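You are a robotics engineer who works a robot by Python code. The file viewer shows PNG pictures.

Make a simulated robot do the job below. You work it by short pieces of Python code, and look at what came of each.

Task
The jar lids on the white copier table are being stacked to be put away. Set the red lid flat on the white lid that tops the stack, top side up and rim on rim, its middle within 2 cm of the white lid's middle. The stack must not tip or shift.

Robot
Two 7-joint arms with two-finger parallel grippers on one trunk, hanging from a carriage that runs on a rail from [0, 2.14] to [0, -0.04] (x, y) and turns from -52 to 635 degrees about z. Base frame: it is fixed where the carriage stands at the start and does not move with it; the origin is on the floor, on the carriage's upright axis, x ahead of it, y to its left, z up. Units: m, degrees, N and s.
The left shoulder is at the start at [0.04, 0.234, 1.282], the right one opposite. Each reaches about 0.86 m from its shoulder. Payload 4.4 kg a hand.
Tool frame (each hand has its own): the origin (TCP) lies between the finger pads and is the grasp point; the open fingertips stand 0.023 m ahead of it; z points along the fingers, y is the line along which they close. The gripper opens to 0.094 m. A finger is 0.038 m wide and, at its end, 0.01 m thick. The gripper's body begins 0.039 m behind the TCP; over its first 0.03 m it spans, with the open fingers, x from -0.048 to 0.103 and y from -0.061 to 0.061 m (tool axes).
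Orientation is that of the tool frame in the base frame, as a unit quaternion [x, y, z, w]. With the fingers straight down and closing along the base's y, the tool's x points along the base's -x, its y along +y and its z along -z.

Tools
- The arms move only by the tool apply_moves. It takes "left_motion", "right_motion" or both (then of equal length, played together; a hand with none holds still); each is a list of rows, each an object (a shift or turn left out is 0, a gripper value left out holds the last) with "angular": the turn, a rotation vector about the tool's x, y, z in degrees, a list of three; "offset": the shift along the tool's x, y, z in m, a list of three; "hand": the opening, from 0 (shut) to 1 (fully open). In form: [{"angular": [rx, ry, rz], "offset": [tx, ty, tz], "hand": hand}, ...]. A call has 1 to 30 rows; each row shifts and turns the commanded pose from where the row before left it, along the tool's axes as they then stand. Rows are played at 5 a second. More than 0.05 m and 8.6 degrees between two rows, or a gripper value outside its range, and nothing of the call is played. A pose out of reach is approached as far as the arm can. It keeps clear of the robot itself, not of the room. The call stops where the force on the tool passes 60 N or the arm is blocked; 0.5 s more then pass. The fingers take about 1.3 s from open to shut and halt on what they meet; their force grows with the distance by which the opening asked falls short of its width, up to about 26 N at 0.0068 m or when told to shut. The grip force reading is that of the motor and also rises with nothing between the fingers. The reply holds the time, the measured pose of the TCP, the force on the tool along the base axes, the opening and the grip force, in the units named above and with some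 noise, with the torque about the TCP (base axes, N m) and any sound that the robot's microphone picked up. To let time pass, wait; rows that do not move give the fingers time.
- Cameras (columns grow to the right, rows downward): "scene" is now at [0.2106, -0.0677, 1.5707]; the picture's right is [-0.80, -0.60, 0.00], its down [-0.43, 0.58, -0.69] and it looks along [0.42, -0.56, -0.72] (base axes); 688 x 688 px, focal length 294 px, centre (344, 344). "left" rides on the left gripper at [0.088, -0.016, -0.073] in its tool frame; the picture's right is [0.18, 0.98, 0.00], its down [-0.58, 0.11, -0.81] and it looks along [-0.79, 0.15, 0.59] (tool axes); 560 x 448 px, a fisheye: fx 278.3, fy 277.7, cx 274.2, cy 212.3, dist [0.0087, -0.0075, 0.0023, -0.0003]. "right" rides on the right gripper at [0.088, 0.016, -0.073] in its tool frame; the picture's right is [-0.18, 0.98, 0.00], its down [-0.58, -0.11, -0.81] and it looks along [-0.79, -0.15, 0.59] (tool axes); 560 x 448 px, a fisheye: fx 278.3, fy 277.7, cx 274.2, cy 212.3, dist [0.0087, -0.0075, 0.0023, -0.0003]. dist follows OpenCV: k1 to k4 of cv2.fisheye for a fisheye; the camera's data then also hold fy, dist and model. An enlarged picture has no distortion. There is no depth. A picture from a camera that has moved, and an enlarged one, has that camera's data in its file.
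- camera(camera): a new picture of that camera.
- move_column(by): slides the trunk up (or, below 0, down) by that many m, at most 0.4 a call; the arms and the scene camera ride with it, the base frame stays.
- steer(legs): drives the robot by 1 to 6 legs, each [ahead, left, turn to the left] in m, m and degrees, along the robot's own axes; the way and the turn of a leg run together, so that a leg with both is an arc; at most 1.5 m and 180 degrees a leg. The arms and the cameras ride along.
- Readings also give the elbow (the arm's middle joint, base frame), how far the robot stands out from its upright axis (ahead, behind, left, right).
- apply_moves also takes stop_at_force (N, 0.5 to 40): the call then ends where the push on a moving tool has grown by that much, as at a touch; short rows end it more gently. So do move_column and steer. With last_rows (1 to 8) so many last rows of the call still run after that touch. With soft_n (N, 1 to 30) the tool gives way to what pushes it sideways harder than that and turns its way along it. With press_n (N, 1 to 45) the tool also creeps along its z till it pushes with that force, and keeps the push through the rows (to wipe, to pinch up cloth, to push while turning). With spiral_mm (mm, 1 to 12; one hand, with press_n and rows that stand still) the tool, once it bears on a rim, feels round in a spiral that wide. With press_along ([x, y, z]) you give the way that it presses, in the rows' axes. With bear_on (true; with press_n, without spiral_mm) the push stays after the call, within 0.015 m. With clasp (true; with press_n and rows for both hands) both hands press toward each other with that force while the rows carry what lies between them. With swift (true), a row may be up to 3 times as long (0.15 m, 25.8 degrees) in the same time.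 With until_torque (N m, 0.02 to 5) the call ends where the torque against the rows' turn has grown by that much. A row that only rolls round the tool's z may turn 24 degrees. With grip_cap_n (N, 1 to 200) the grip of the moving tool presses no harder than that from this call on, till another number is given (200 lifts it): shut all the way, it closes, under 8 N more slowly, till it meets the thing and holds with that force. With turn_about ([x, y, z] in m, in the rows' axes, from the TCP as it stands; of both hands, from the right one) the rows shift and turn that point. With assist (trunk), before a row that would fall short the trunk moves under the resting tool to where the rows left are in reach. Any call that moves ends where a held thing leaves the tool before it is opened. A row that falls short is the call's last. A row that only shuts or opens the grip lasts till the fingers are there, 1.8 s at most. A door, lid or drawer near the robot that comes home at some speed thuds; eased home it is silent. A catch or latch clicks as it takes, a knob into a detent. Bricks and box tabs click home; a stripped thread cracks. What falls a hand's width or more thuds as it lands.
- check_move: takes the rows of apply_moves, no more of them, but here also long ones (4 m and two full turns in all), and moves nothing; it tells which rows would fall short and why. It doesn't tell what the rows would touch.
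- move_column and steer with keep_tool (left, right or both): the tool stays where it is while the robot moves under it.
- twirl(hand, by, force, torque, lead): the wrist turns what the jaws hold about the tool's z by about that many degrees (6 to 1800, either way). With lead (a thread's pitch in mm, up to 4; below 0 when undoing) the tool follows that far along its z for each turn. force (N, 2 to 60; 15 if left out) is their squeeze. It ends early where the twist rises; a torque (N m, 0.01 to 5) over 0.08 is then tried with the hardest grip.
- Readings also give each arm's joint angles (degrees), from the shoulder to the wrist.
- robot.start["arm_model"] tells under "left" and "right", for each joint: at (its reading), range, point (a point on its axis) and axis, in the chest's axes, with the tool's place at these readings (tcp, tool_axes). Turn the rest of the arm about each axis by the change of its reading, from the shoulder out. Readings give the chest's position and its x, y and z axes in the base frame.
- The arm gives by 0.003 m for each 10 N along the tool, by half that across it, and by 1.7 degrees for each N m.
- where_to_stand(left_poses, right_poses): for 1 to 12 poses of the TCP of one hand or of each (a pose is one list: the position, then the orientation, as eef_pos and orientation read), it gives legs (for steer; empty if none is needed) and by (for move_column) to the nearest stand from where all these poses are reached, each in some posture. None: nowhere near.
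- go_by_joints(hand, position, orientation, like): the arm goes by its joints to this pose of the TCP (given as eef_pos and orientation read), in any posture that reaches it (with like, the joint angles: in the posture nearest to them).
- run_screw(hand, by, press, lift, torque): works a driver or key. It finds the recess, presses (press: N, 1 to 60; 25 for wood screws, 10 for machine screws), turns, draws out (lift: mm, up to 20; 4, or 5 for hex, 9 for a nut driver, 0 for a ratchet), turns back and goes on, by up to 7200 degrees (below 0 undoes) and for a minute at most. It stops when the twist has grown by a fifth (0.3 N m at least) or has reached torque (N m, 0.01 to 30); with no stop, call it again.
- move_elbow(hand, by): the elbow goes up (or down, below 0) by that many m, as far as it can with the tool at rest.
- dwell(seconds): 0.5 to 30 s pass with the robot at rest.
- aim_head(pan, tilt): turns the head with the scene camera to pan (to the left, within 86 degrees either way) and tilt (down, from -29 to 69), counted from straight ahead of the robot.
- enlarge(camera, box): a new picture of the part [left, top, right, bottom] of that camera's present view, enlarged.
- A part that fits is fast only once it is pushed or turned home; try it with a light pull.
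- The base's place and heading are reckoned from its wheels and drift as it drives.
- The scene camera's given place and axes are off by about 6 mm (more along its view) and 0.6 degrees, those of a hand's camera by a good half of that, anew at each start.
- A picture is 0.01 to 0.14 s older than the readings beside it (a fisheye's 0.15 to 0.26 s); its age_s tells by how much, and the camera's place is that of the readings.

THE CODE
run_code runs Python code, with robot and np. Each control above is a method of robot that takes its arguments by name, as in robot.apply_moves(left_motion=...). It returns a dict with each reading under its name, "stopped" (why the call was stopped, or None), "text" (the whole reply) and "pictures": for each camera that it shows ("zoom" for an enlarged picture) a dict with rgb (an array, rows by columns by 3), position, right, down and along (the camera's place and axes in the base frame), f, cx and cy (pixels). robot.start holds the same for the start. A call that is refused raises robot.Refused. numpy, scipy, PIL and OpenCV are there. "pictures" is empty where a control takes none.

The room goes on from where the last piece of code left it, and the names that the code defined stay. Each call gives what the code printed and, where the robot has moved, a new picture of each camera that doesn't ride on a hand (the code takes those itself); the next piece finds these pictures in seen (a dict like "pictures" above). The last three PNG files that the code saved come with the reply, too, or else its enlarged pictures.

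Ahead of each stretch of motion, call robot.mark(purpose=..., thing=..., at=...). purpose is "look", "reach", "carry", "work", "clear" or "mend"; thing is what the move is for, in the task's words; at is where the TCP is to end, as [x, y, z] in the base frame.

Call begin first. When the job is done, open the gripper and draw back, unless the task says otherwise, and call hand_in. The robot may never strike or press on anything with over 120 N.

Request:
begin()

```text
The code runs in /workdir/runs/start0.
time: 0.0
left_eef_pos: [0.4408, -0.0794, 0.9759]
left_orientation: [0.0, 1.0, -0.001, 0.0]
left_contact_force: [0.6, -0.3, -0.1]
left_moment: [-0.01, -0.01, -0.03]
left_width: 0.0937
left_grip_force: 0.0
left_joint angles: [43.3, -1.9, -57.2, 92.7, 38.5, -115.2, 67.8]
left_elbow: [0.3072, 0.196, 1.0211]
right_eef_pos: [0.2651, -0.3614, 1.0056]
right_orientation: [-0.001, 1.0, -0.002, 0.0]
right_contact_force: [-0.8, -0.5, -0.5]
right_moment: [-0.02, -0.01, -0.01]
right_width: 0.0942
right_grip_force: 0.0
right_joint angles: [-4.1, 87.2, -21.4, 143.5, 67.4, -77.5, 56.3]
right_elbow: [0.0666, -0.606, 1.2517]
trunk travel left (down, up): [-0.499, 0.271]
robot x, y, heading: [-0.0018, 0.0043, 0.1]
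stands out: [0.492, 0.094, 0.301, 0.68]
chest position: [-0.0009, 0.0007, 1.2831]
chest axes: [[1.0, 0.0, 0.0], [0.0, 1.0, 0.0], [0.0, 0.0, 1.0]]
head pan, tilt: [-53.2, 46.1]
at 0 s; pictures: scene
```

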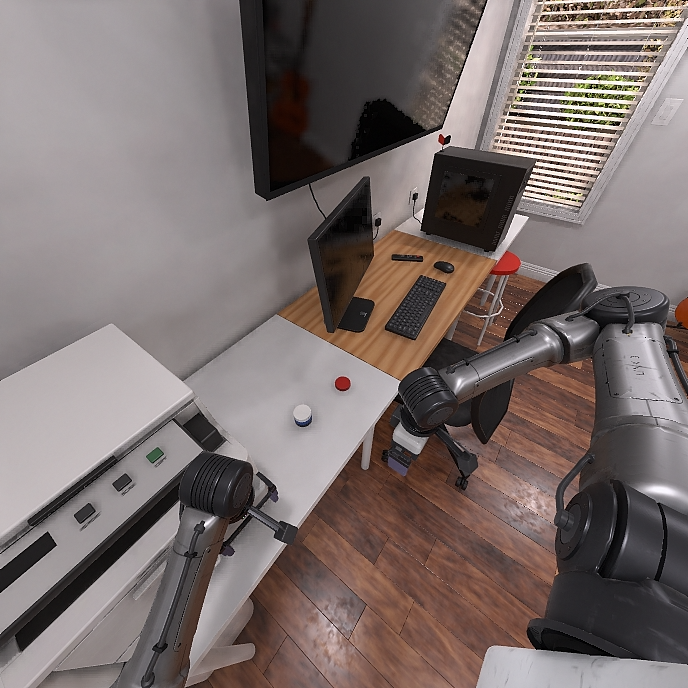

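```python
from PIL import Image
print(robot.start.keys())
print(robot.start['pictures'].keys())
s=robot.start['pictures']['scene']
print({k:v for k,v in s.items() if k!='rgb'})
z=robot.enlarge(camera='scene',box=[270,350,380,460])
Z=z['pictures']['zoom']
print({k:v for k,v in Z.items() if k!='rgb'}, Z['rgb'].shape)
Image.fromarray(Z['rgb']).save('z0.png')
l=robot.camera(camera='left'); r=robot.camera(camera='right')
L0=l['pictures']['left']; R0=r['pictures']['right']
Image.fromarray(L0['rgb']).save('l0.png'); Image.fromarray(R0['rgb']).save('r0.png')
print({k:v for k,v in L0.items() if k!='rgb'})
print({k:v for k,v in R0.items() if k!='rgb'})
print(robot.start['arm_model'])
```

```text
dict_keys(['stopped', 'text', 'time', 'left_eef_pos', 'left_orientation', 'left_contact_force', 'left_moment', 'left_width', 'left_grip_force', 'left_joint angles', 'left_elbow', 'right_eef_pos', 'right_orientation', 'right_contact_force', 'right_moment', 'right_width', 'right_grip_force', 'right_joint angles', 'right_elbow', 'trunk travel left (down, up)', 'robot x, y, heading', 'stands out', 'chest position', 'chest axes', 'head pan, tilt', 'pictures', 'arm_model'])
dict_keys(['scene', 'right', 'left'])
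{'position': array([ 0.2106, -0.0677,  1.5707]), 'right': array([-0.8012, -0.5985,  0.    ]), 'down': array([-0.431 ,  0.577 , -0.6938]), 'along': array([ 0.4152, -0.5559, -0.7202]), 'f': 293.9, 'cx': 344.0, 'cy': 344.0, 'age_s': 0.05}
{'position': array([ 0.2106, -0.0677,  1.5707]), 'right': array([-0.8012, -0.5985,  0.    ]), 'down': array([-0.431 ,  0.577 , -0.6938]), 'along': array([ 0.4152, -0.5559, -0.7202]), 'f': 1838.3, 'cx': 462.8, 'cy': -37.5, 'age_s': 0.05} (688, 688, 3)
{'position': array([ 0.3538, -0.0951,  1.0499]), 'right': array([-1.833e-01,  9.831e-01,  6.000e-04]), 'down': array([0.5817, 0.1079, 0.8063]), 'along': array([ 0.7925,  0.1481, -0.5916]), 'f': 278.3, 'cx': 274.2, 'cy': 212.3, 'fy': 277.7, 'dist': array([ 0.0087, -0.0075,  0.0023, -0.0003]), 'model': 'fisheye', 'age_s': 0.204}
{'position': array([ 0.1778, -0.3458,  1.0797]), 'right': array([1.822e-01, 9.833e-01, 1.000e-04]), 'down': array([ 0.5811, -0.1077,  0.8067]), 'along': array([ 0.7932, -0.1469, -0.591 ]), 'f': 278.3, 'cx': 274.2, 'cy': 212.3, 'fy': 277.7, 'dist': array([ 0.0087, -0.0075,  0.0023, -0.0003]), 'model': 'fisheye', 'age_s': 0.2}
{'left': {'at': [43.28, -1.88, -57.23, 92.71, 38.5, -115.17, 67.78], 'range': [[-66.0, 170.0], [-23.0, 147.0], [-147.0, 147.0], [2.0, 144.0], [-164.0, 164.0], [-115.0, 115.0], [-172.0, 172.0]], 'point': [[0.04, 0.1614, 0.0], [0.04, 0.2343, 0.0], [0.117, 0.2307, -0.0817], [0.3083, 0.1958, -0.2603], [0.3659, 0.1062, -0.2381], [0.4417, -0.0792, -0.144], [0.4417, -0.0792, -0.199]], 'axis': [[0.0, -1.0, 0.0], [0.7281, 0.0, 0.6855], [-0.6851, 0.0328, 0.7277], [-0.6243, -0.541, -0.5635], [-0.3424, 0.8379, -0.4251], [-0.9257, -0.3782, 0.0], [0.0001, -0.0002, 1.0]], 'slides': [False, False, False, False, False, False, False], 'tcp': [0.4417, -0.0792, -0.306],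 'tool_axes': [[-1.0, -0.0001, 0.0001], [-0.0001, 1.0, 0.0002], [-0.0001, 0.0002, -1.0]]}, 'right': {'at': [-4.12, 87.19, -21.38, 143.46, 67.4, -77.53, 56.3], 'range': [[-66.0, 170.0], [-23.0, 147.0], [-147.0, 147.0], [2.0, 144.0], [-164.0, 164.0], [-115.0, 115.0], [-172.0, 172.0]], 'point': [[0.04, -0.1614, 0.0], [0.04, -0.2344, 0.0], [0.0396, -0.3466, -0.0055], [0.0669, -0.6078, -0.0318], [0.1458, -0.5413, -0.066], [0.2654, -0.3613, -0.114], [0.2654, -0.3614, -0.169]], 'axis': [[0.0, -1.0, 0.0], [-0.9974, 0.0, 0.0719], [-0.0035, -0.9988, -0.0489], [0.4304, -0.0457, 0.9015], [0.5402, 0.8131, -0.2168], [0.833, -0.5533, 0.0006], [0.0, -0.001, -1.0]], 'slides': [False, False, False, False, False, False, False], 'tcp': [0.2654, -0.3615, -0.276], 'tool_axes': [[-1.0, -0.0019, 0.0], [-0.0019, 1.0, -0.001], [0.0, -0.001, -1.0]]}}
at 0 s; pictures: z0.png, l0.png, r0.png
```

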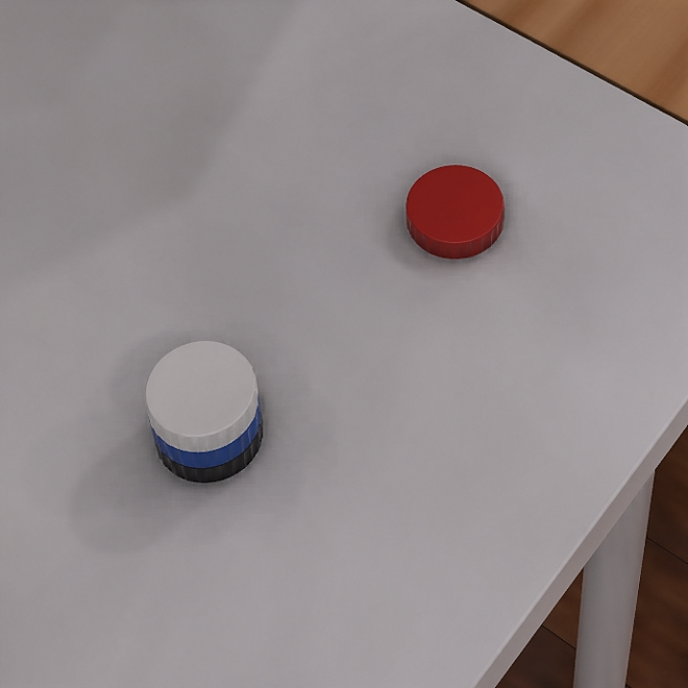

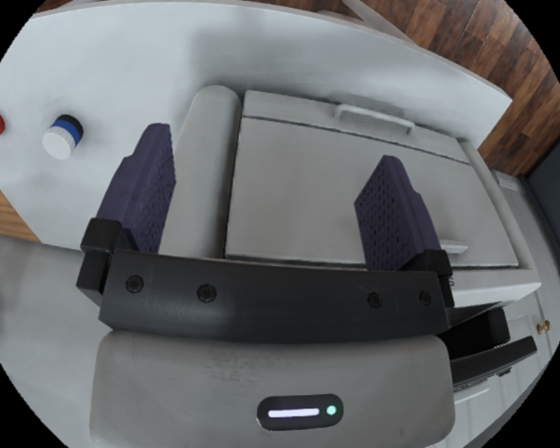

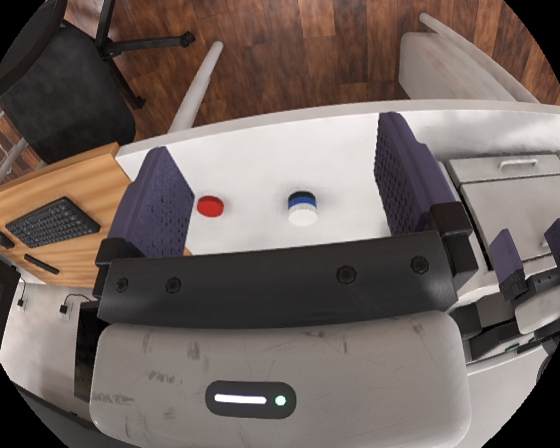

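```python
zr=robot.enlarge(camera='right',box=[180,140,340,268])['pictures']['zoom']
zl=robot.enlarge(camera='left',box=[0,90,110,178])['pictures']['zoom']
zs=robot.enlarge(camera='scene',box=[280,360,365,445])['pictures']['zoom']
for n,p in (('zr',zr),('zl',zl),('zs',zs)):
    print(n,{k:v for k,v in p.items() if k!='rgb'},p['rgb'].shape)
    Image.fromarray(p['rgb']).save(n+'.png')
```

```text
zr {'position': array([ 0.1778, -0.3458,  1.0797]), 'right': array([1.822e-01, 9.833e-01, 1.000e-04]), 'down': array([ 0.5811, -0.1077,  0.8067]), 'along': array([ 0.7932, -0.1469, -0.591 ]), 'f': 923.3, 'cx': 332.1, 'cy': 310.2, 'age_s': 0.2} (560, 560, 3)
zl {'position': array([ 0.3538, -0.0951,  1.0499]), 'right': array([-1.833e-01,  9.831e-01,  6.000e-04]), 'down': array([0.5817, 0.1079, 0.8063]), 'along': array([ 0.7925,  0.1481, -0.5916]), 'f': 549.0, 'cx': 928.6, 'cy': 526.0, 'age_s': 0.204} (560, 560, 3)
zs {'position': array([ 0.2106, -0.0677,  1.5707]), 'right': array([-0.8012, -0.5985,  0.    ]), 'down': array([-0.431 ,  0.577 , -0.6938]), 'along': array([ 0.4152, -0.5559, -0.7202]), 'f': 2379.0, 'cx': 518.0, 'cy': -129.5, 'age_s': 0.05} (688, 688, 3)
at 0 s; pictures: zr.png, zl.png, zs.png
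```

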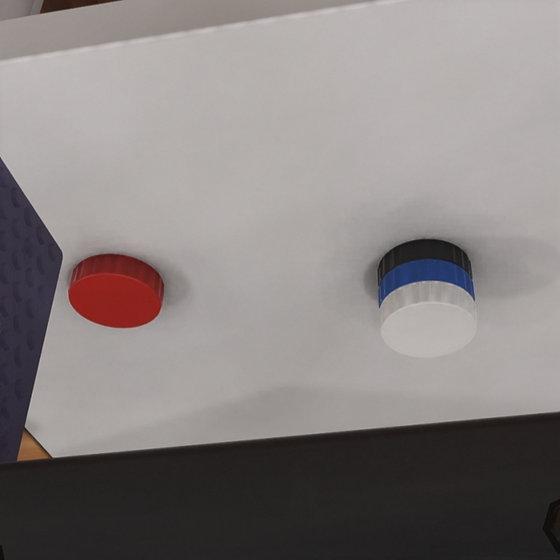

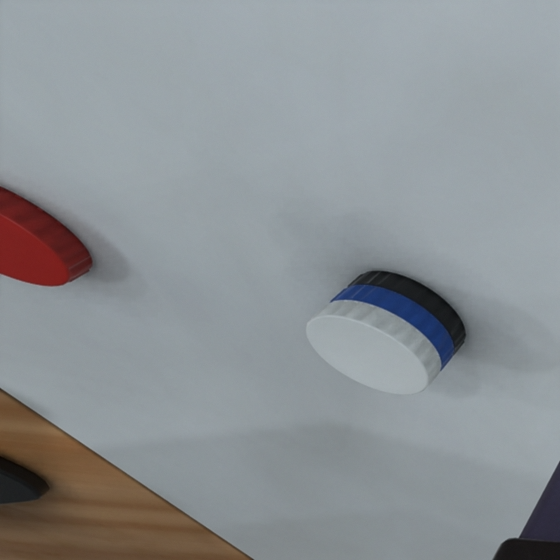

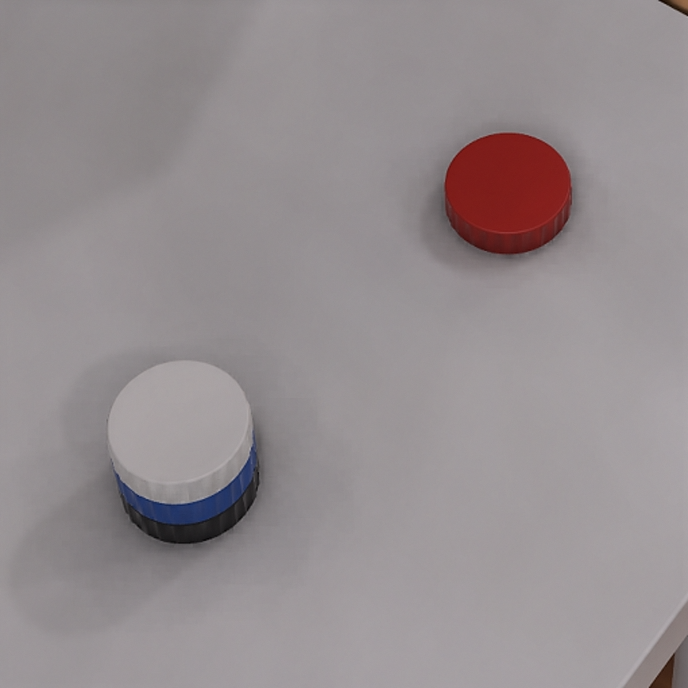

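```python
def ray(p,u,v):
    d=p['along']+p['right']*(u-p['cx'])/p['f']+p['down']*(v-p['cy'])/p.get('fy',p['f'])
    return np.array(p['position']),d/np.linalg.norm(d)
def tri(rs):
    A=np.zeros((3,3));b=np.zeros(3)
    for o,d in rs:
        M=np.eye(3)-np.outer(d,d);A+=M;b+=M@o
    x=np.linalg.solve(A,b)
    return x,[np.linalg.norm(np.cross(x-o,d)) for o,d in rs]
def onz(p,u,v,z):
    o,d=ray(p,u,v);return o+d*(z-o[2])/d[2]
def proj(p,X):
    q=np.array(X)-p['position']
    return np.stack([p['cx']+p['f']*(q@p['right'])/(q@p['along']),p['cy']+p['f']*(q@p['down'])/(q@p['along'])],-1)
W=tri([ray(zs,179.5,421.5),ray(zr,428.5,329.5),ray(zl,367,354.5)]);print(W)
print(tri([ray(zs,179.5,421.5),ray(zr,428.5,329.5)]))
print(tri([ray(zl,367,354.5),ray(zr,428.5,329.5)]))
Rd=tri([ray(zs,508,183),ray(zr,115.5,300)]);print(Rd)
W=W[0];Rd=Rd[0]
print(np.linalg.norm(onz(zs,445,185,Rd[2])-onz(zs,571,183,Rd[2])),np.linalg.norm(onz(zs,108,428,W[2])-onz(zs,251,415,W[2])))
print(np.linalg.norm(onz(zr,69,293,Rd[2])-onz(zr,162,306,Rd[2])),np.linalg.norm(onz(zr,380,329,W[2])-onz(zr,477,329,W[2])))
for p,a,b,z in ((zs,(508,233),(508,253),Rd[2]),(zs,(178,483),(184,543),W[2]),(zr,(112,273),(114,254),Rd[2]),(zr,(428,301),(425,239),W[2])):
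    P=onz(p,*a,z)
    hs=np.linspace(0,0.08,161)
    e=[abs(proj(p,P-[0,0,h])[1]-b[1]) for h in hs]
    print(hs[np.argmin(e)])
```

```text
(array([ 0.59428924, -0.36770579,  0.79040282]), [np.float64(0.003124292346939839), np.float64(0.001679797063826642), np.float64(0.0037053586346879044)])
(array([ 0.59166715, -0.36785528,  0.7904731 ]), [np.float64(0.0015404454206974702), np.float64(0.0015404454206976266)])
(array([ 0.59951673, -0.36996854,  0.78788552]), [np.float64(0.001609177526939686), np.float64(0.0016091775269395973)])
(array([ 0.57148497, -0.5444278 ,  0.76199184]), [np.float64(0.0005899135183117516), np.float64(0.0005899135183119051)])
0.052783318629579766 0.0529920930367817
0.0524504122877225 0.05290043367723453
0.0145
0.0445
0.0135
0.0425
at 0 s; pictures: none, as the robot has not moved
```

```python
from scipy.spatial.transform import Rotation as Rot
q=[0,1,0,0]
poses=[[0.571,-0.544,0.772]+q,[0.571,-0.544,0.86]+q,[0.594,-0.368,0.86]+q,[0.594,-0.368,0.815]+q]
print(robot.where_to_stand(right_poses=poses)['text'])
st=robot.start
R=Rot.from_quat(st['right_orientation'])
d=R.inv().apply(np.array([0.571,-0.544,0.86])-st['right_eef_pos'])
print(robot.check_move(right_motion=[{'offset':list(d)},{'offset':[0,0,0.088]}])['text'])
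# table edge
for uv in [(397,385),(350,450),(300,520),(250,592)]:
    print(onz(s,*uv,0.747))
zz=robot.enlarge(camera='scene',box=[100,340,420,660])['pictures']['zoom']
Image.fromarray(zz['rgb']).save('zz.png')
```

```text
legs: [[0.0, -0.0371, 0.0], [0.0, 0.0, 15.0]]
by: -0.2
right hand would fall short: row 2 (row 2: the arm is stretched; short by 0.006 m and 0.0 degrees; the last pose is in reach with the trunk moved by -0.15 m; with assist the robot looks for a place from which the rows are in reach)
[ 0.42292124 -0.6558291   0.747     ]
[ 0.41719412 -0.373279    0.747     ]
[ 0.41154045 -0.15529057  0.747     ]
[0.40476136 0.00952484 0.747     ]
at 0 s; pictures: scene, zz.png
```

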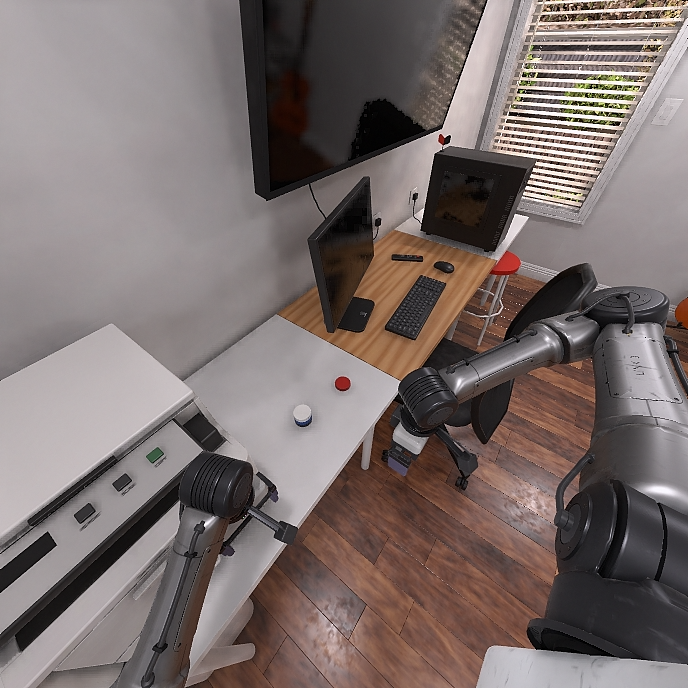

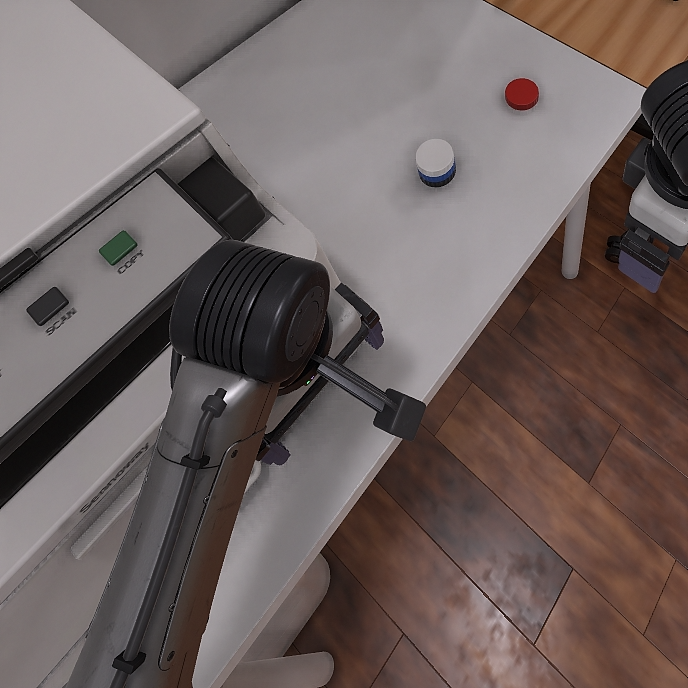

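```python
import cv2
def fray(p,u,v):
    K=np.array([[p['f'],0,p['cx']],[0,p['fy'],p['cy']],[0,0,1]])
    x,y=cv2.fisheye.undistortPoints(np.array([[[u,v]]],float),K,np.array(p['dist']))[0,0]
    d=p['along']+p['right']*x+p['down']*y
    return np.array(p['position']),d/np.linalg.norm(d)
def fonz(p,u,v,z):
    o,d=fray(p,u,v);return o+d*(z-o[2])/d[2]
for uv in [(195,95),(215,86),(246,90),(340,103),(458,139)]:
    print(uv,fonz(L0,*uv,0.747))
print('handle1',tri([fray(L0,338,108),fray(R0,499,163)]))
print('drawer corner',tri([fray(L0,243,117),fray(R0,455,179)]))
print('drawer corner0',tri([fray(L0,246,91),fray(R0,450,160)]))
a=robot.enlarge(camera='right',box=[420,130,560,370])['pictures']['zoom']
Image.fromarray(a['rgb']).save('a.png')
b=robot.enlarge(camera='scene',box=[0,440,248,688])['pictures']['zoom']
Image.fromarray(b['rgb']).save('b.png')
```

```text
(195, 95) [ 0.53619046 -0.16039091  0.747     ]
(215, 86) [ 0.52064414 -0.1359124   0.747     ]
(246, 90) [ 0.52128809 -0.09811399  0.747     ]
(340, 103) [0.51614597 0.01932691 0.747     ]
(458, 139) [0.51852136 0.22540897 0.747     ]
handle1 (array([0.50515308, 0.00673887, 0.78039884]), [np.float64(0.00011947839855031972), np.float64(0.00011947839855035253)])
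drawer corner (array([ 0.5265292 , -0.09550102,  0.79406078]), [np.float64(0.002871223710725767), np.float64(0.002871223710725877)])
drawer corner0 (array([ 0.51148194, -0.0965071 ,  0.76213831]), [np.float64(0.002736152646242415), np.float64(0.002736152646242327)])
at 0 s; pictures: a.png, b.png
```

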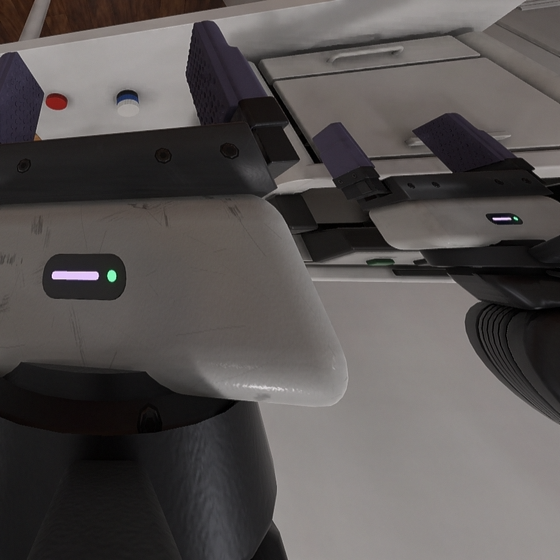

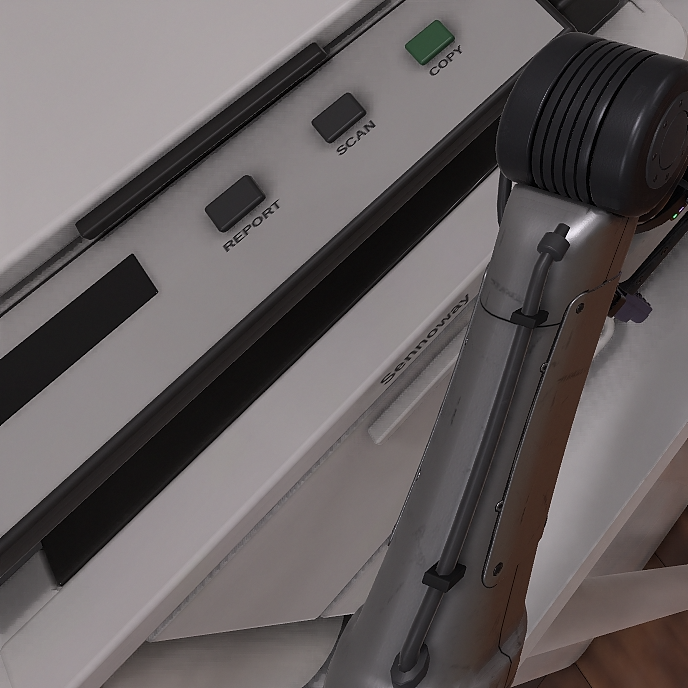

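```python
robot.mark(purpose='reach',thing='red lid',at=[0.571,-0.544,0.773])
def show(r):
    for k in ('stopped','time','right_eef_pos','right_orientation','right_contact_force','right_moment','right_width','right_grip_force','right_joint angles','left_eef_pos','left_contact_force','chest position'):
        print(k,r.get(k))
r=robot.move_column(by=-0.13,keep_tool='left')
print(r['text'])
```

```text
time: 2.5
left_eef_pos: [0.442, -0.0785, 0.9778]
left_orientation: [0.0, 1.0, -0.001, 0.0]
left_contact_force: [0.1, 0.0, -0.3]
left_moment: [-0.01, 0.0, 0.0]
left_width: 0.0937
left_grip_force: 0.1
left_joint angles: [65.5, 1.7, -64.8, 97.6, 66.5, -115.3, 85.0]
left_elbow: [0.388, 0.218, 1.0109]
right_eef_pos: [0.2654, -0.362, 0.8771]
right_orientation: [-0.001, 1.0, -0.002, 0.0]
right_contact_force: [-0.3, 0.2, 0.6]
right_moment: [0.02, 0.0, -0.01]
right_width: 0.0942
right_grip_force: 0.1
right_joint angles: [-4.0, 87.0, -21.7, 143.4, 67.0, -77.5, 56.3]
right_elbow: [0.0664, -0.6079, 1.1215]
trunk travel left (down, up): [-0.369, 0.401]
robot x, y, heading: [-0.0018, 0.0043, 0.1]
stands out: [0.49, 0.094, 0.304, 0.68]
chest position: [0.0004, -0.0004, 1.1547]
chest axes: [[1.0, 0.0, 0.0], [0.0, 1.0, 0.0], [0.0, 0.0, 1.0]]
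head pan, tilt: [-53.2, 46.1]
at 2 s; pictures: scene
```

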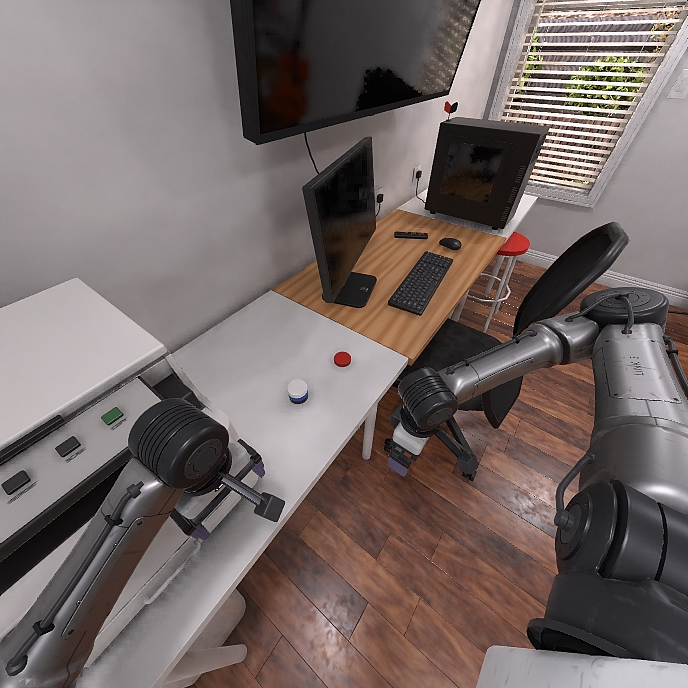

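```python
cur=r
R1=robot.camera(camera='right')['pictures']['right']
def fproj(p,X):
    q=np.array(X)-p['position']
    c=np.array([q@p['right'],q@p['down'],q@p['along']])
    K=np.array([[p['f'],0,p['cx']],[0,p['fy'],p['cy']],[0,0,1]])
    return cv2.fisheye.projectPoints(c.reshape(1,1,3),np.zeros(3),np.zeros(3),K,np.array(p['dist']))[0][0,0]
print(fproj(R1,W),fproj(R1,Rd))
Image.fromarray(R1['rgb']).save('r1.png')
zs1=robot.enlarge(camera='scene',box=[278,335,363,420])['pictures']['zoom']
Image.fromarray(zs1['rgb']).save('zs1.png')
Rdown=Rot.from_quat([0,1,0,0])
def rows_to(cur,pts,Rt=Rdown,hands=None):
    p=np.array(cur['right_eef_pos']);R=Rot.from_quat(cur['right_orientation'])
    n=len(pts); rv=(R.inv()*Rt).as_rotvec(degrees=True)/n if Rt is not None else np.zeros(3)
    rows=[]
    for i,x in enumerate(pts):
        row={'offset':[float(v) for v in R.inv().apply(np.array(x)-p)],'angular':[float(v) for v in rv]}
        if hands is not None: row['hand']=float(hands[i])
        rows.append(row);p=np.array(x);R=R*Rot.from_rotvec(rv,degrees=True)
    return rows
def bez(P,n):
    from math import comb
    P=np.array(P,float);k=len(P)-1
    t=np.linspace(0,1,400)
    C=sum(comb(k,i)*((1-t)**(k-i)*t**i)[:,None]*P[i] for i in range(k+1))
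    L=np.r_[0,np.cumsum(np.linalg.norm(np.diff(C,axis=0),axis=1))]
    u=np.linspace(0,1,n+1)[1:];u=(3*u**2-2*u**3)*L[-1]
    return np.stack([np.interp(u,L,C[:,j]) for j in range(3)],1)
p0=np.array(cur['right_eef_pos'])
pts=bez([p0,[0.54,-0.53,0.885],[0.572,-0.544,0.83]],13)
rows=rows_to(cur,pts,hands=np.linspace(1,0.85,13))
print(max(np.linalg.norm(x['offset']) for x in rows))
print(robot.check_move(right_motion=rows+[{'offset':[0,0,0.06]},{'offset':[0,0,-0.08]},{'offset':[-0.023,0.177,0]},{'offset':[0,0,0.04]}])['text'])
```

```text
[308.75633854 285.94041082] [201.28774504 270.95993709]
0.042221529322741244
every row is in reach
at 2 s; pictures: scene, r1.png, zs1.png
```

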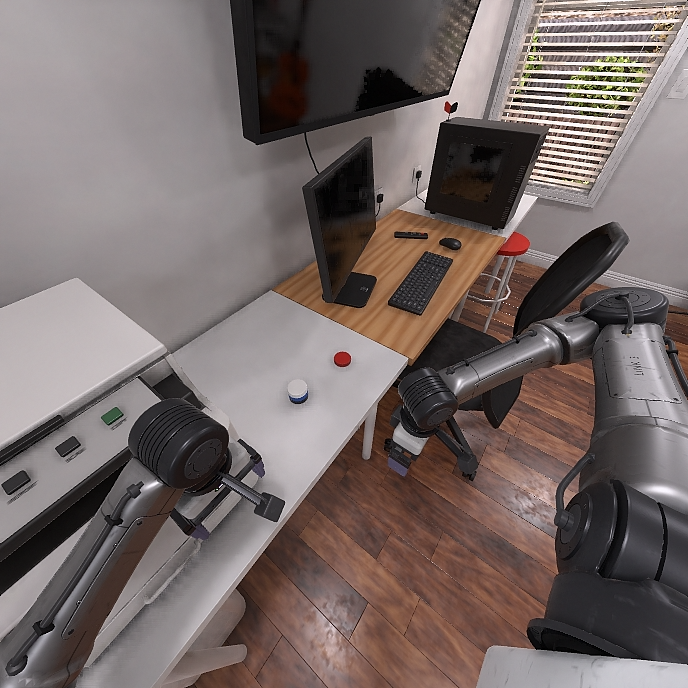

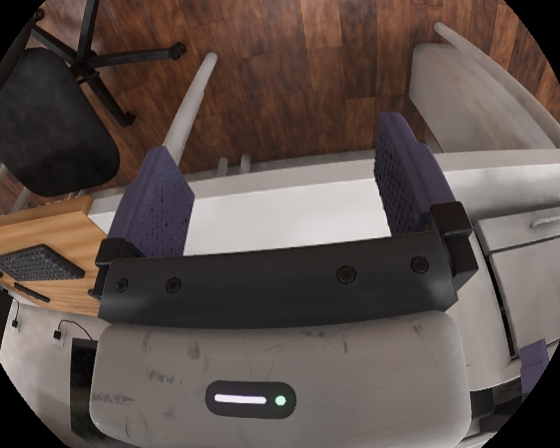

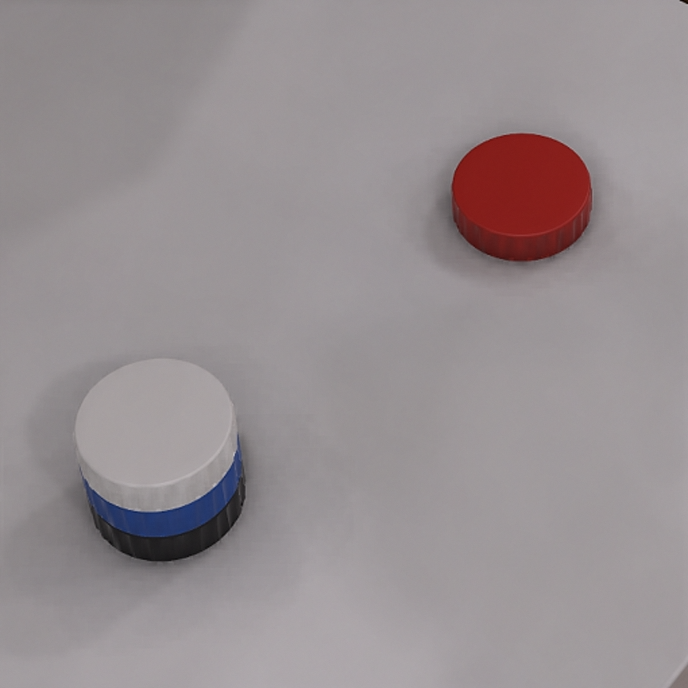

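```python
robot.mark(purpose='reach',thing='red lid',at=[0.572,-0.544,0.83])
cur=robot.apply_moves(right_motion=rows);show(cur)
R2=robot.camera(camera='right')['pictures']['right']
Image.fromarray(R2['rgb']).save('r2.png')
def zoomat(p,X,h,cam='right'):
    u,v=fproj(p,X) if cam!='scene' else proj(p,X)
    return robot.enlarge(camera=cam,box=[int(u-h),int(v-h),int(u+h),int(v+h)])['pictures']['zoom']
print(fproj(R2,W),fproj(R2,Rd))
z2=zoomat(R2,Rd,60);Image.fromarray(z2['rgb']).save('z2.png')
```

```text
stopped None
time 5.5
right_eef_pos [0.5722, -0.5432, 0.8293]
right_orientation [0.001, 1.0, 0.002, 0.0]
right_contact_force [0.1, 0.1, 0.1]
right_moment [-0.01, 0.02, -0.02]
right_width 0.0801
right_grip_force 0.2
right_joint angles [46.3, 48.3, -33.6, 60.5, 56.2, -92.8, -2.7]
left_eef_pos [0.442, -0.0793, 0.976]
left_contact_force [0.3, 0.1, 0.6]
chest position [0.0005, -0.0004, 1.1547]
[532.19706626 149.03778683] [272.45014952 109.15797787]
at 6 s; pictures: scene, r2.png, z2.png
```

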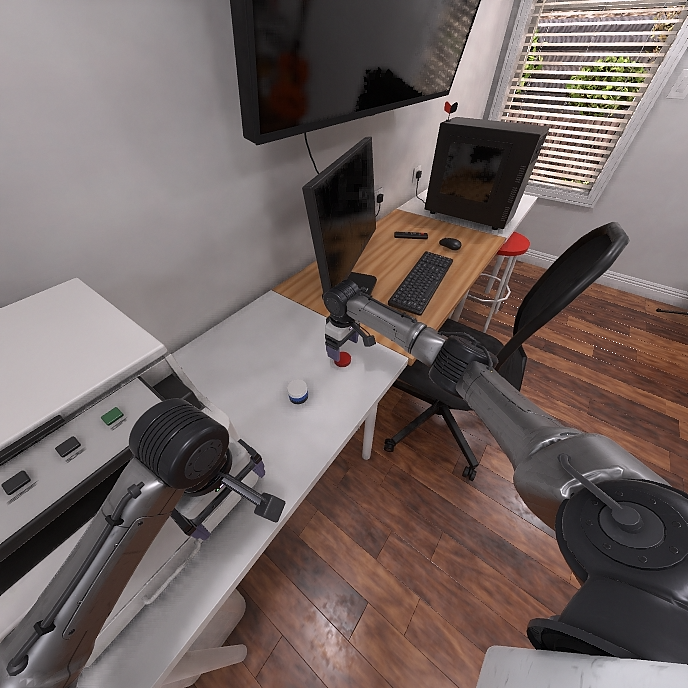

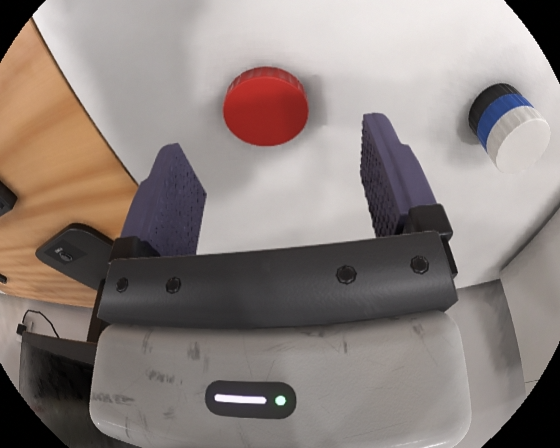

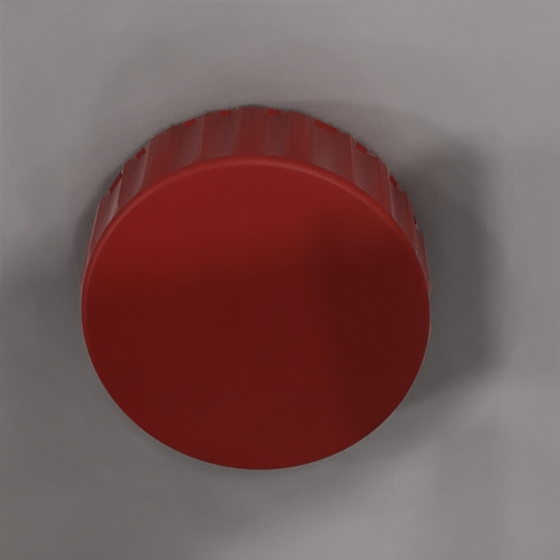

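```python
z2w=robot.enlarge(camera='right',box=[460,75,560,175])['pictures']['zoom'];Image.fromarray(z2w['rgb']).save('z2w.png')
z2f=robot.enlarge(camera='right',box=[120,20,440,340])['pictures']['zoom'];Image.fromarray(z2f['rgb']).save('z2f.png')
zs2=robot.enlarge(camera='scene',box=[280,310,380,410])['pictures']['zoom'];Image.fromarray(zs2['rgb']).save('zs2.png')
def circ(p,uvs,z):
    P=np.array([onz(p,u,v,z)[:2] for u,v in uvs])
    A=np.c_[2*P,np.ones(len(P))];x=np.linalg.lstsq(A,(P**2).sum(1),rcond=None)[0]
    r=np.sqrt(x[2]+x[0]**2+x[1]**2)
    return np.round(x[:2],4),round(r,4),round(np.std(np.linalg.norm(P-x[:2],axis=1)),5)
def redcont(p):
    im=p['rgb'].astype(float);m=((im[...,0]>1.6*im[...,1])&(im[...,0]>1.6*im[...,2])&(im[...,0]>35)).astype(np.uint8)
    cs,_=cv2.findContours(m,cv2.RETR_EXTERNAL,cv2.CHAIN_APPROX_NONE)
    return max(cs,key=cv2.contourArea)[:,0,:].astype(float)
c2=redcont(z2);c2t=c2[c2[:,1]>325]
cr=redcont(zr);crt=cr[cr[:,1]>300]
cs_=redcont(zs1);cst=cs_[cs_[:,1]<185]
for z in (0.755,0.758,0.762,0.766):
    print(z,circ(z2,c2t,z),circ(zr,crt,z),circ(zs1,cst,z))
```

```text
0.755 (array([ 0.5788, -0.5502]), np.float64(0.0265), np.float64(6e-05)) (array([ 0.5814, -0.5503]), np.float64(0.0265), np.float64(0.00027)) (array([ 0.5758, -0.5482]), np.float64(0.0264), np.float64(0.00014))
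0.758 (array([ 0.5769, -0.5497]), np.float64(0.026), np.float64(6e-05)) (array([ 0.5777, -0.5485]), np.float64(0.0262), np.float64(0.00027)) (array([ 0.5742, -0.5461]), np.float64(0.0263), np.float64(0.00014))
0.762 (array([ 0.5743, -0.5491]), np.float64(0.0252), np.float64(6e-05)) (array([ 0.5727, -0.5459]), np.float64(0.0259), np.float64(0.00026)) (array([ 0.5721, -0.5433]), np.float64(0.0262), np.float64(0.00014))
0.766 (array([ 0.5718, -0.5485]), np.float64(0.0245), np.float64(5e-05)) (array([ 0.5677, -0.5434]), np.float64(0.0256), np.float64(0.00026)) (array([ 0.5699, -0.5405]), np.float64(0.026), np.float64(0.00014))
at 6 s; pictures: z2w.png, z2f.png, zs2.png
```

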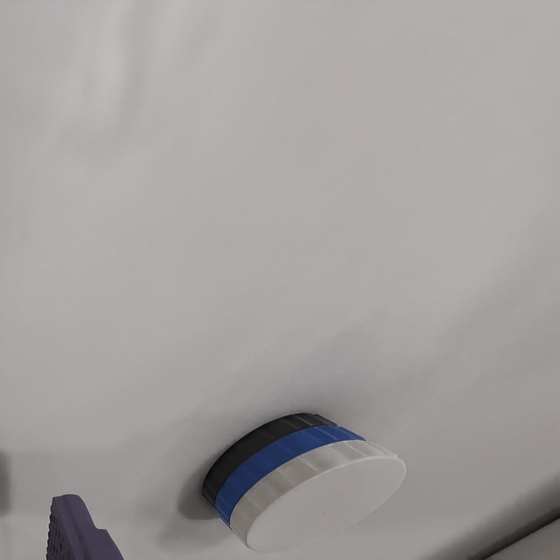

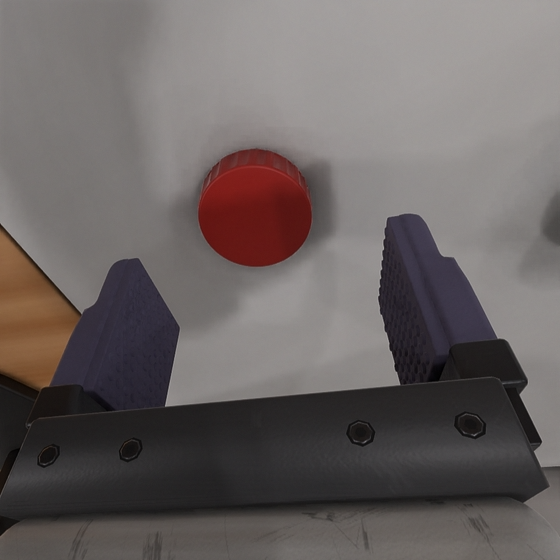

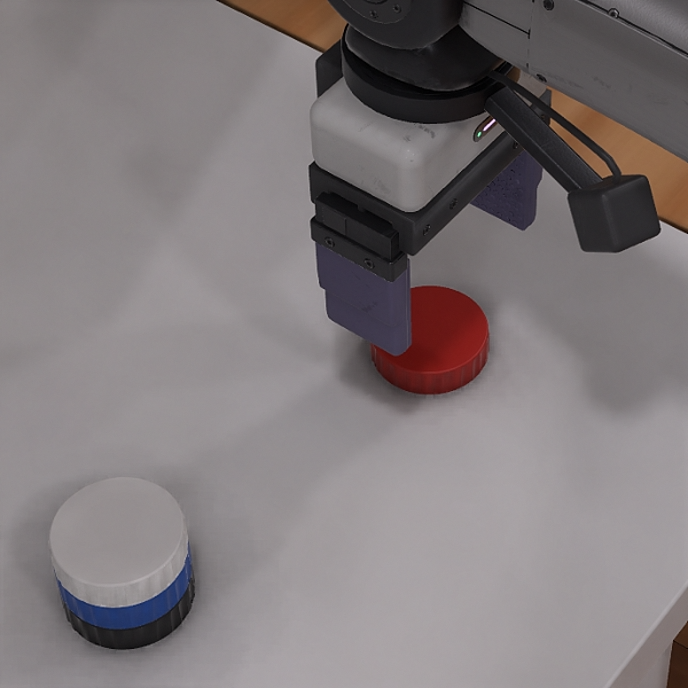

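```python
def T(cur,x): return np.array(cur['right_eef_pos'])+Rot.from_quat(cur['right_orientation']).apply(x)
w=cur['right_width']/2
zA=robot.enlarge(camera='right',box=[130,130,230,230])['pictures']['zoom']
zB=robot.enlarge(camera='right',box=[335,100,435,200])['pictures']['zoom']
zC=robot.enlarge(camera='scene',box=[318,320,368,370])['pictures']['zoom']
for n,p in (('zA',zA),('zB',zB),('zC',zC)):
    im=np.clip(p['rgb'].astype(float)*1.5,0,255).astype(np.uint8).copy()
    for sy in (-1,1):
        for sx in (-1,1):
            for dy in (0,0.01):
                uv=proj(p,T(cur,[sx*0.019,sy*(w+dy),0.023]))
                cv2.circle(im,(int(uv[0]),int(uv[1])),3,(0,255,0) if dy==0 else (255,255,0),-1)
    Image.fromarray(im).save(n+'.png')
```

```text
at 6 s; pictures: zA.png, zB.png, zC.png
```

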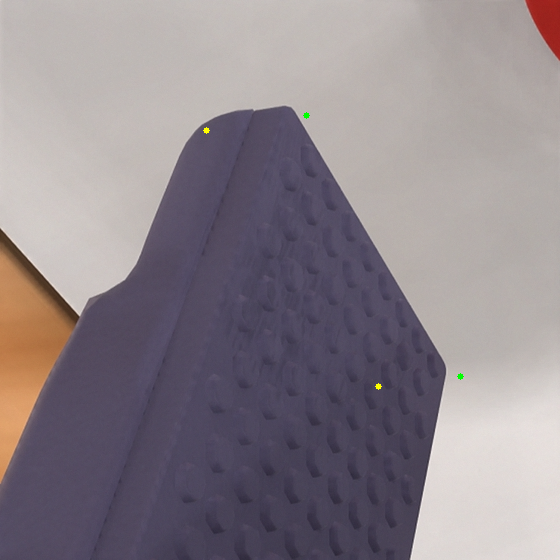

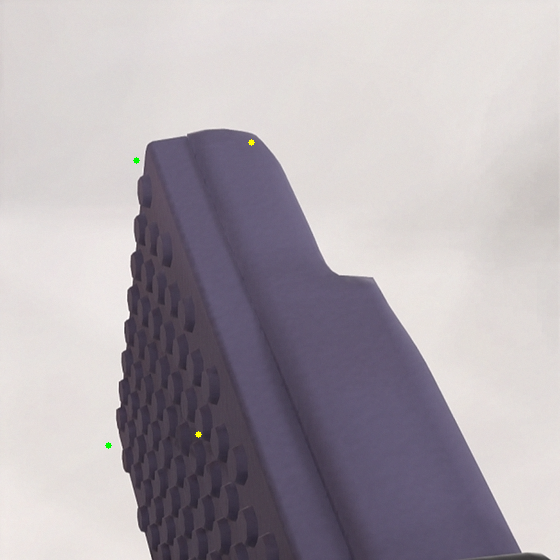

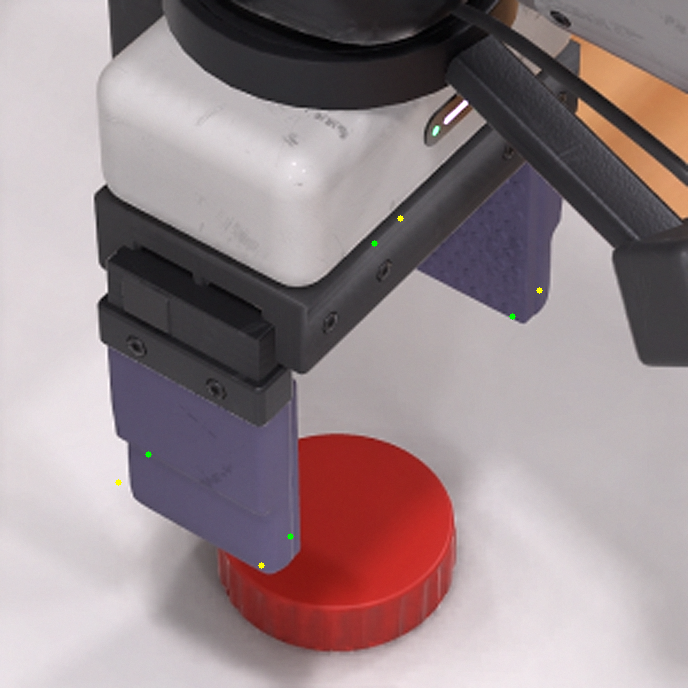

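```python
P=onz(z2,256,157,0.756)
hs=np.linspace(0,0.03,301);print('h',hs[np.argmin([abs(proj(z2,P-[0,0,h])[1]-105) for h in hs])])
wpts=[(247,540),(258,551),(280,553),(320,543),(360,522),(392,494),(406,470),(398,458),(375,457),(340,466),(300,486),(265,513)]
wr=[(380,329),(390,346),(425,357.5),(462,348),(477,328),(464,309),(430,301),(395,310)]
ws=[(76,428),(95,382),(160,358),(215,378),(236,418),(215,462),(152,486),(98,468)]
for z in (0.782,0.785,0.788,0.791):
    print(z,circ(z2w,wpts,z),circ(zr,wr,z),circ(zs1,ws,z))
G=np.array([0.579,-0.550,0.769])
robot.mark(purpose='reach',thing='red lid',at=list(G))
p0=np.array(cur['right_eef_pos'])
pts=bez([p0,[G[0],G[1],0.805],G],6)
cur=robot.apply_moves(right_motion=rows_to(cur,pts,hands=np.linspace(0.83,0.74,6)));show(cur)
R3=robot.camera(camera='right')['pictures']['right']
z3=robot.enlarge(camera='right',box=[160,70,400,310])['pictures']['zoom'];Image.fromarray(z3['rgb']).save('z3.png')
zs3=robot.enlarge(camera='scene',box=[315,330,370,385])['pictures']['zoom'];Image.fromarray(zs3['rgb']).save('zs3.png')
```

```text
h 0.015
0.782 (array([ 0.6025, -0.3645]), np.float64(0.0274), np.float64(0.00075)) (array([ 0.606, -0.37 ]), np.float64(0.0272), np.float64(0.00051)) (array([ 0.5966, -0.3705]), np.float64(0.0266), np.float64(0.00071))
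0.785 (array([ 0.5995, -0.3686]), np.float64(0.0268), np.float64(0.00073)) (array([ 0.6017, -0.3697]), np.float64(0.027), np.float64(0.00051)) (array([ 0.5948, -0.3692]), np.float64(0.0265), np.float64(0.00071))
0.788 (array([ 0.5966, -0.3726]), np.float64(0.0261), np.float64(0.00071)) (array([ 0.5974, -0.3695]), np.float64(0.0267), np.float64(0.0005)) (array([ 0.5931, -0.3678]), np.float64(0.0264), np.float64(0.00071))
0.791 (array([ 0.5936, -0.3767]), np.float64(0.0254), np.float64(0.00069)) (array([ 0.593 , -0.3692]), np.float64(0.0264), np.float64(0.0005)) (array([ 0.5913, -0.3664]), np.float64(0.0263), np.float64(0.0007))
stopped None
time 7.2
right_eef_pos [0.5799, -0.5498, 0.7675]
right_orientation [0.0, 1.0, 0.0, 0.002]
right_contact_force [0.2, -0.5, -0.3]
right_moment [0.0, -0.02, -0.01]
right_width 0.071
right_grip_force 0.0
right_joint angles [46.3, 43.5, -34.8, 48.8, 53.6, -84.8, -8.2]
left_eef_pos [0.442, -0.0792, 0.9759]
left_contact_force [-1.1, -0.8, -0.7]
chest position [0.0004, -0.0004, 1.1547]
at 7 s; pictures: scene, z3.png, zs3.png
```

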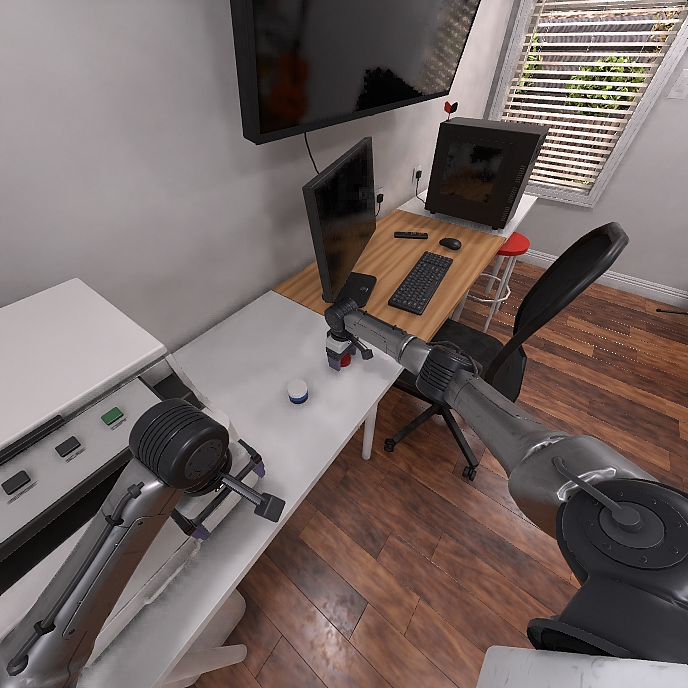

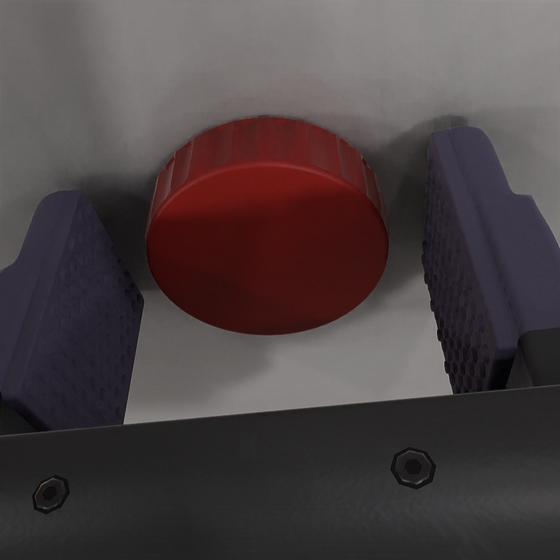

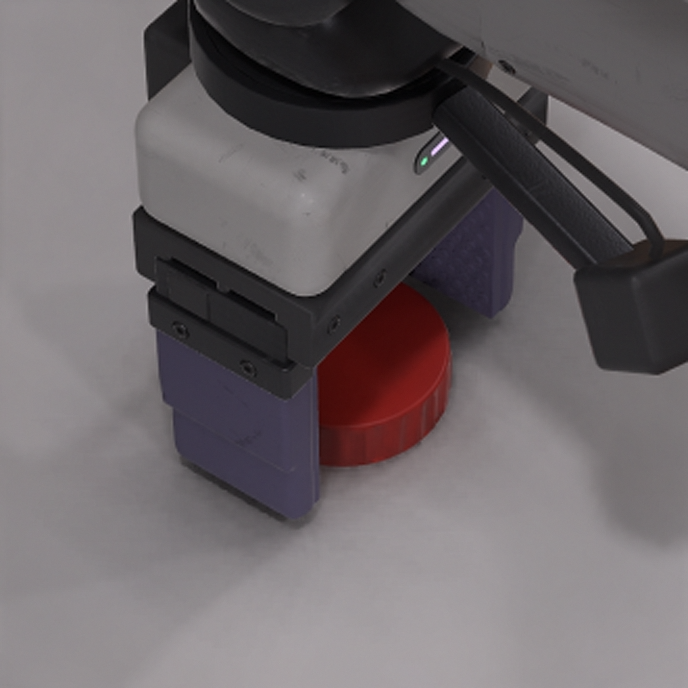

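```python
c3=redcont(z3);c3t=c3[c3[:,1]>255]
for z in (0.754,0.756,0.758): print(z,circ(z3,c3t,z),circ(z2,c2t,z))
robot.mark(purpose='reach',thing='red lid',at=list(G))
cur=robot.apply_moves(right_motion=[{'hand':0.0}],grip_cap_n=12);show(cur)
grasp=cur
z4=robot.enlarge(camera='right',box=[160,70,400,310])['pictures']['zoom'];Image.fromarray(z4['rgb']).save('z4.png')
c4=redcont(z4);c4t=c4[c4[:,1]>262]
print(circ(z4,c4t,0.756))
```

```text
0.754 (array([ 0.5789, -0.5506]), np.float64(0.0264), np.float64(0.00012)) (array([ 0.5795, -0.5503]), np.float64(0.0267), np.float64(6e-05))
0.756 (array([ 0.5768, -0.5502]), np.float64(0.0258), np.float64(0.00012)) (array([ 0.5782, -0.55  ]), np.float64(0.0263), np.float64(6e-05))
0.758 (array([ 0.5748, -0.5498]), np.float64(0.0252), np.float64(0.00012)) (array([ 0.5769, -0.5497]), np.float64(0.026), np.float64(6e-05))
stopped None
time 9.2
right_eef_pos [0.5801, -0.5498, 0.7676]
right_orientation [0.0, 1.0, 0.0, 0.002]
right_contact_force [0.6, 0.0, 0.0]
right_moment [-0.01, 0.01, 0.0]
right_width 0.0525
right_grip_force 10.3
right_joint angles [46.3, 43.5, -34.8, 48.7, 53.6, -84.8, -8.2]
left_eef_pos [0.442, -0.0792, 0.9759]
left_contact_force [0.2, 0.0, -0.1]
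chest position [0.0004, -0.0004, 1.1547]
(array([ 0.5778, -0.5504]), np.float64(0.0244), np.float64(0.00037))
at 9 s; pictures: scene, z4.png
```

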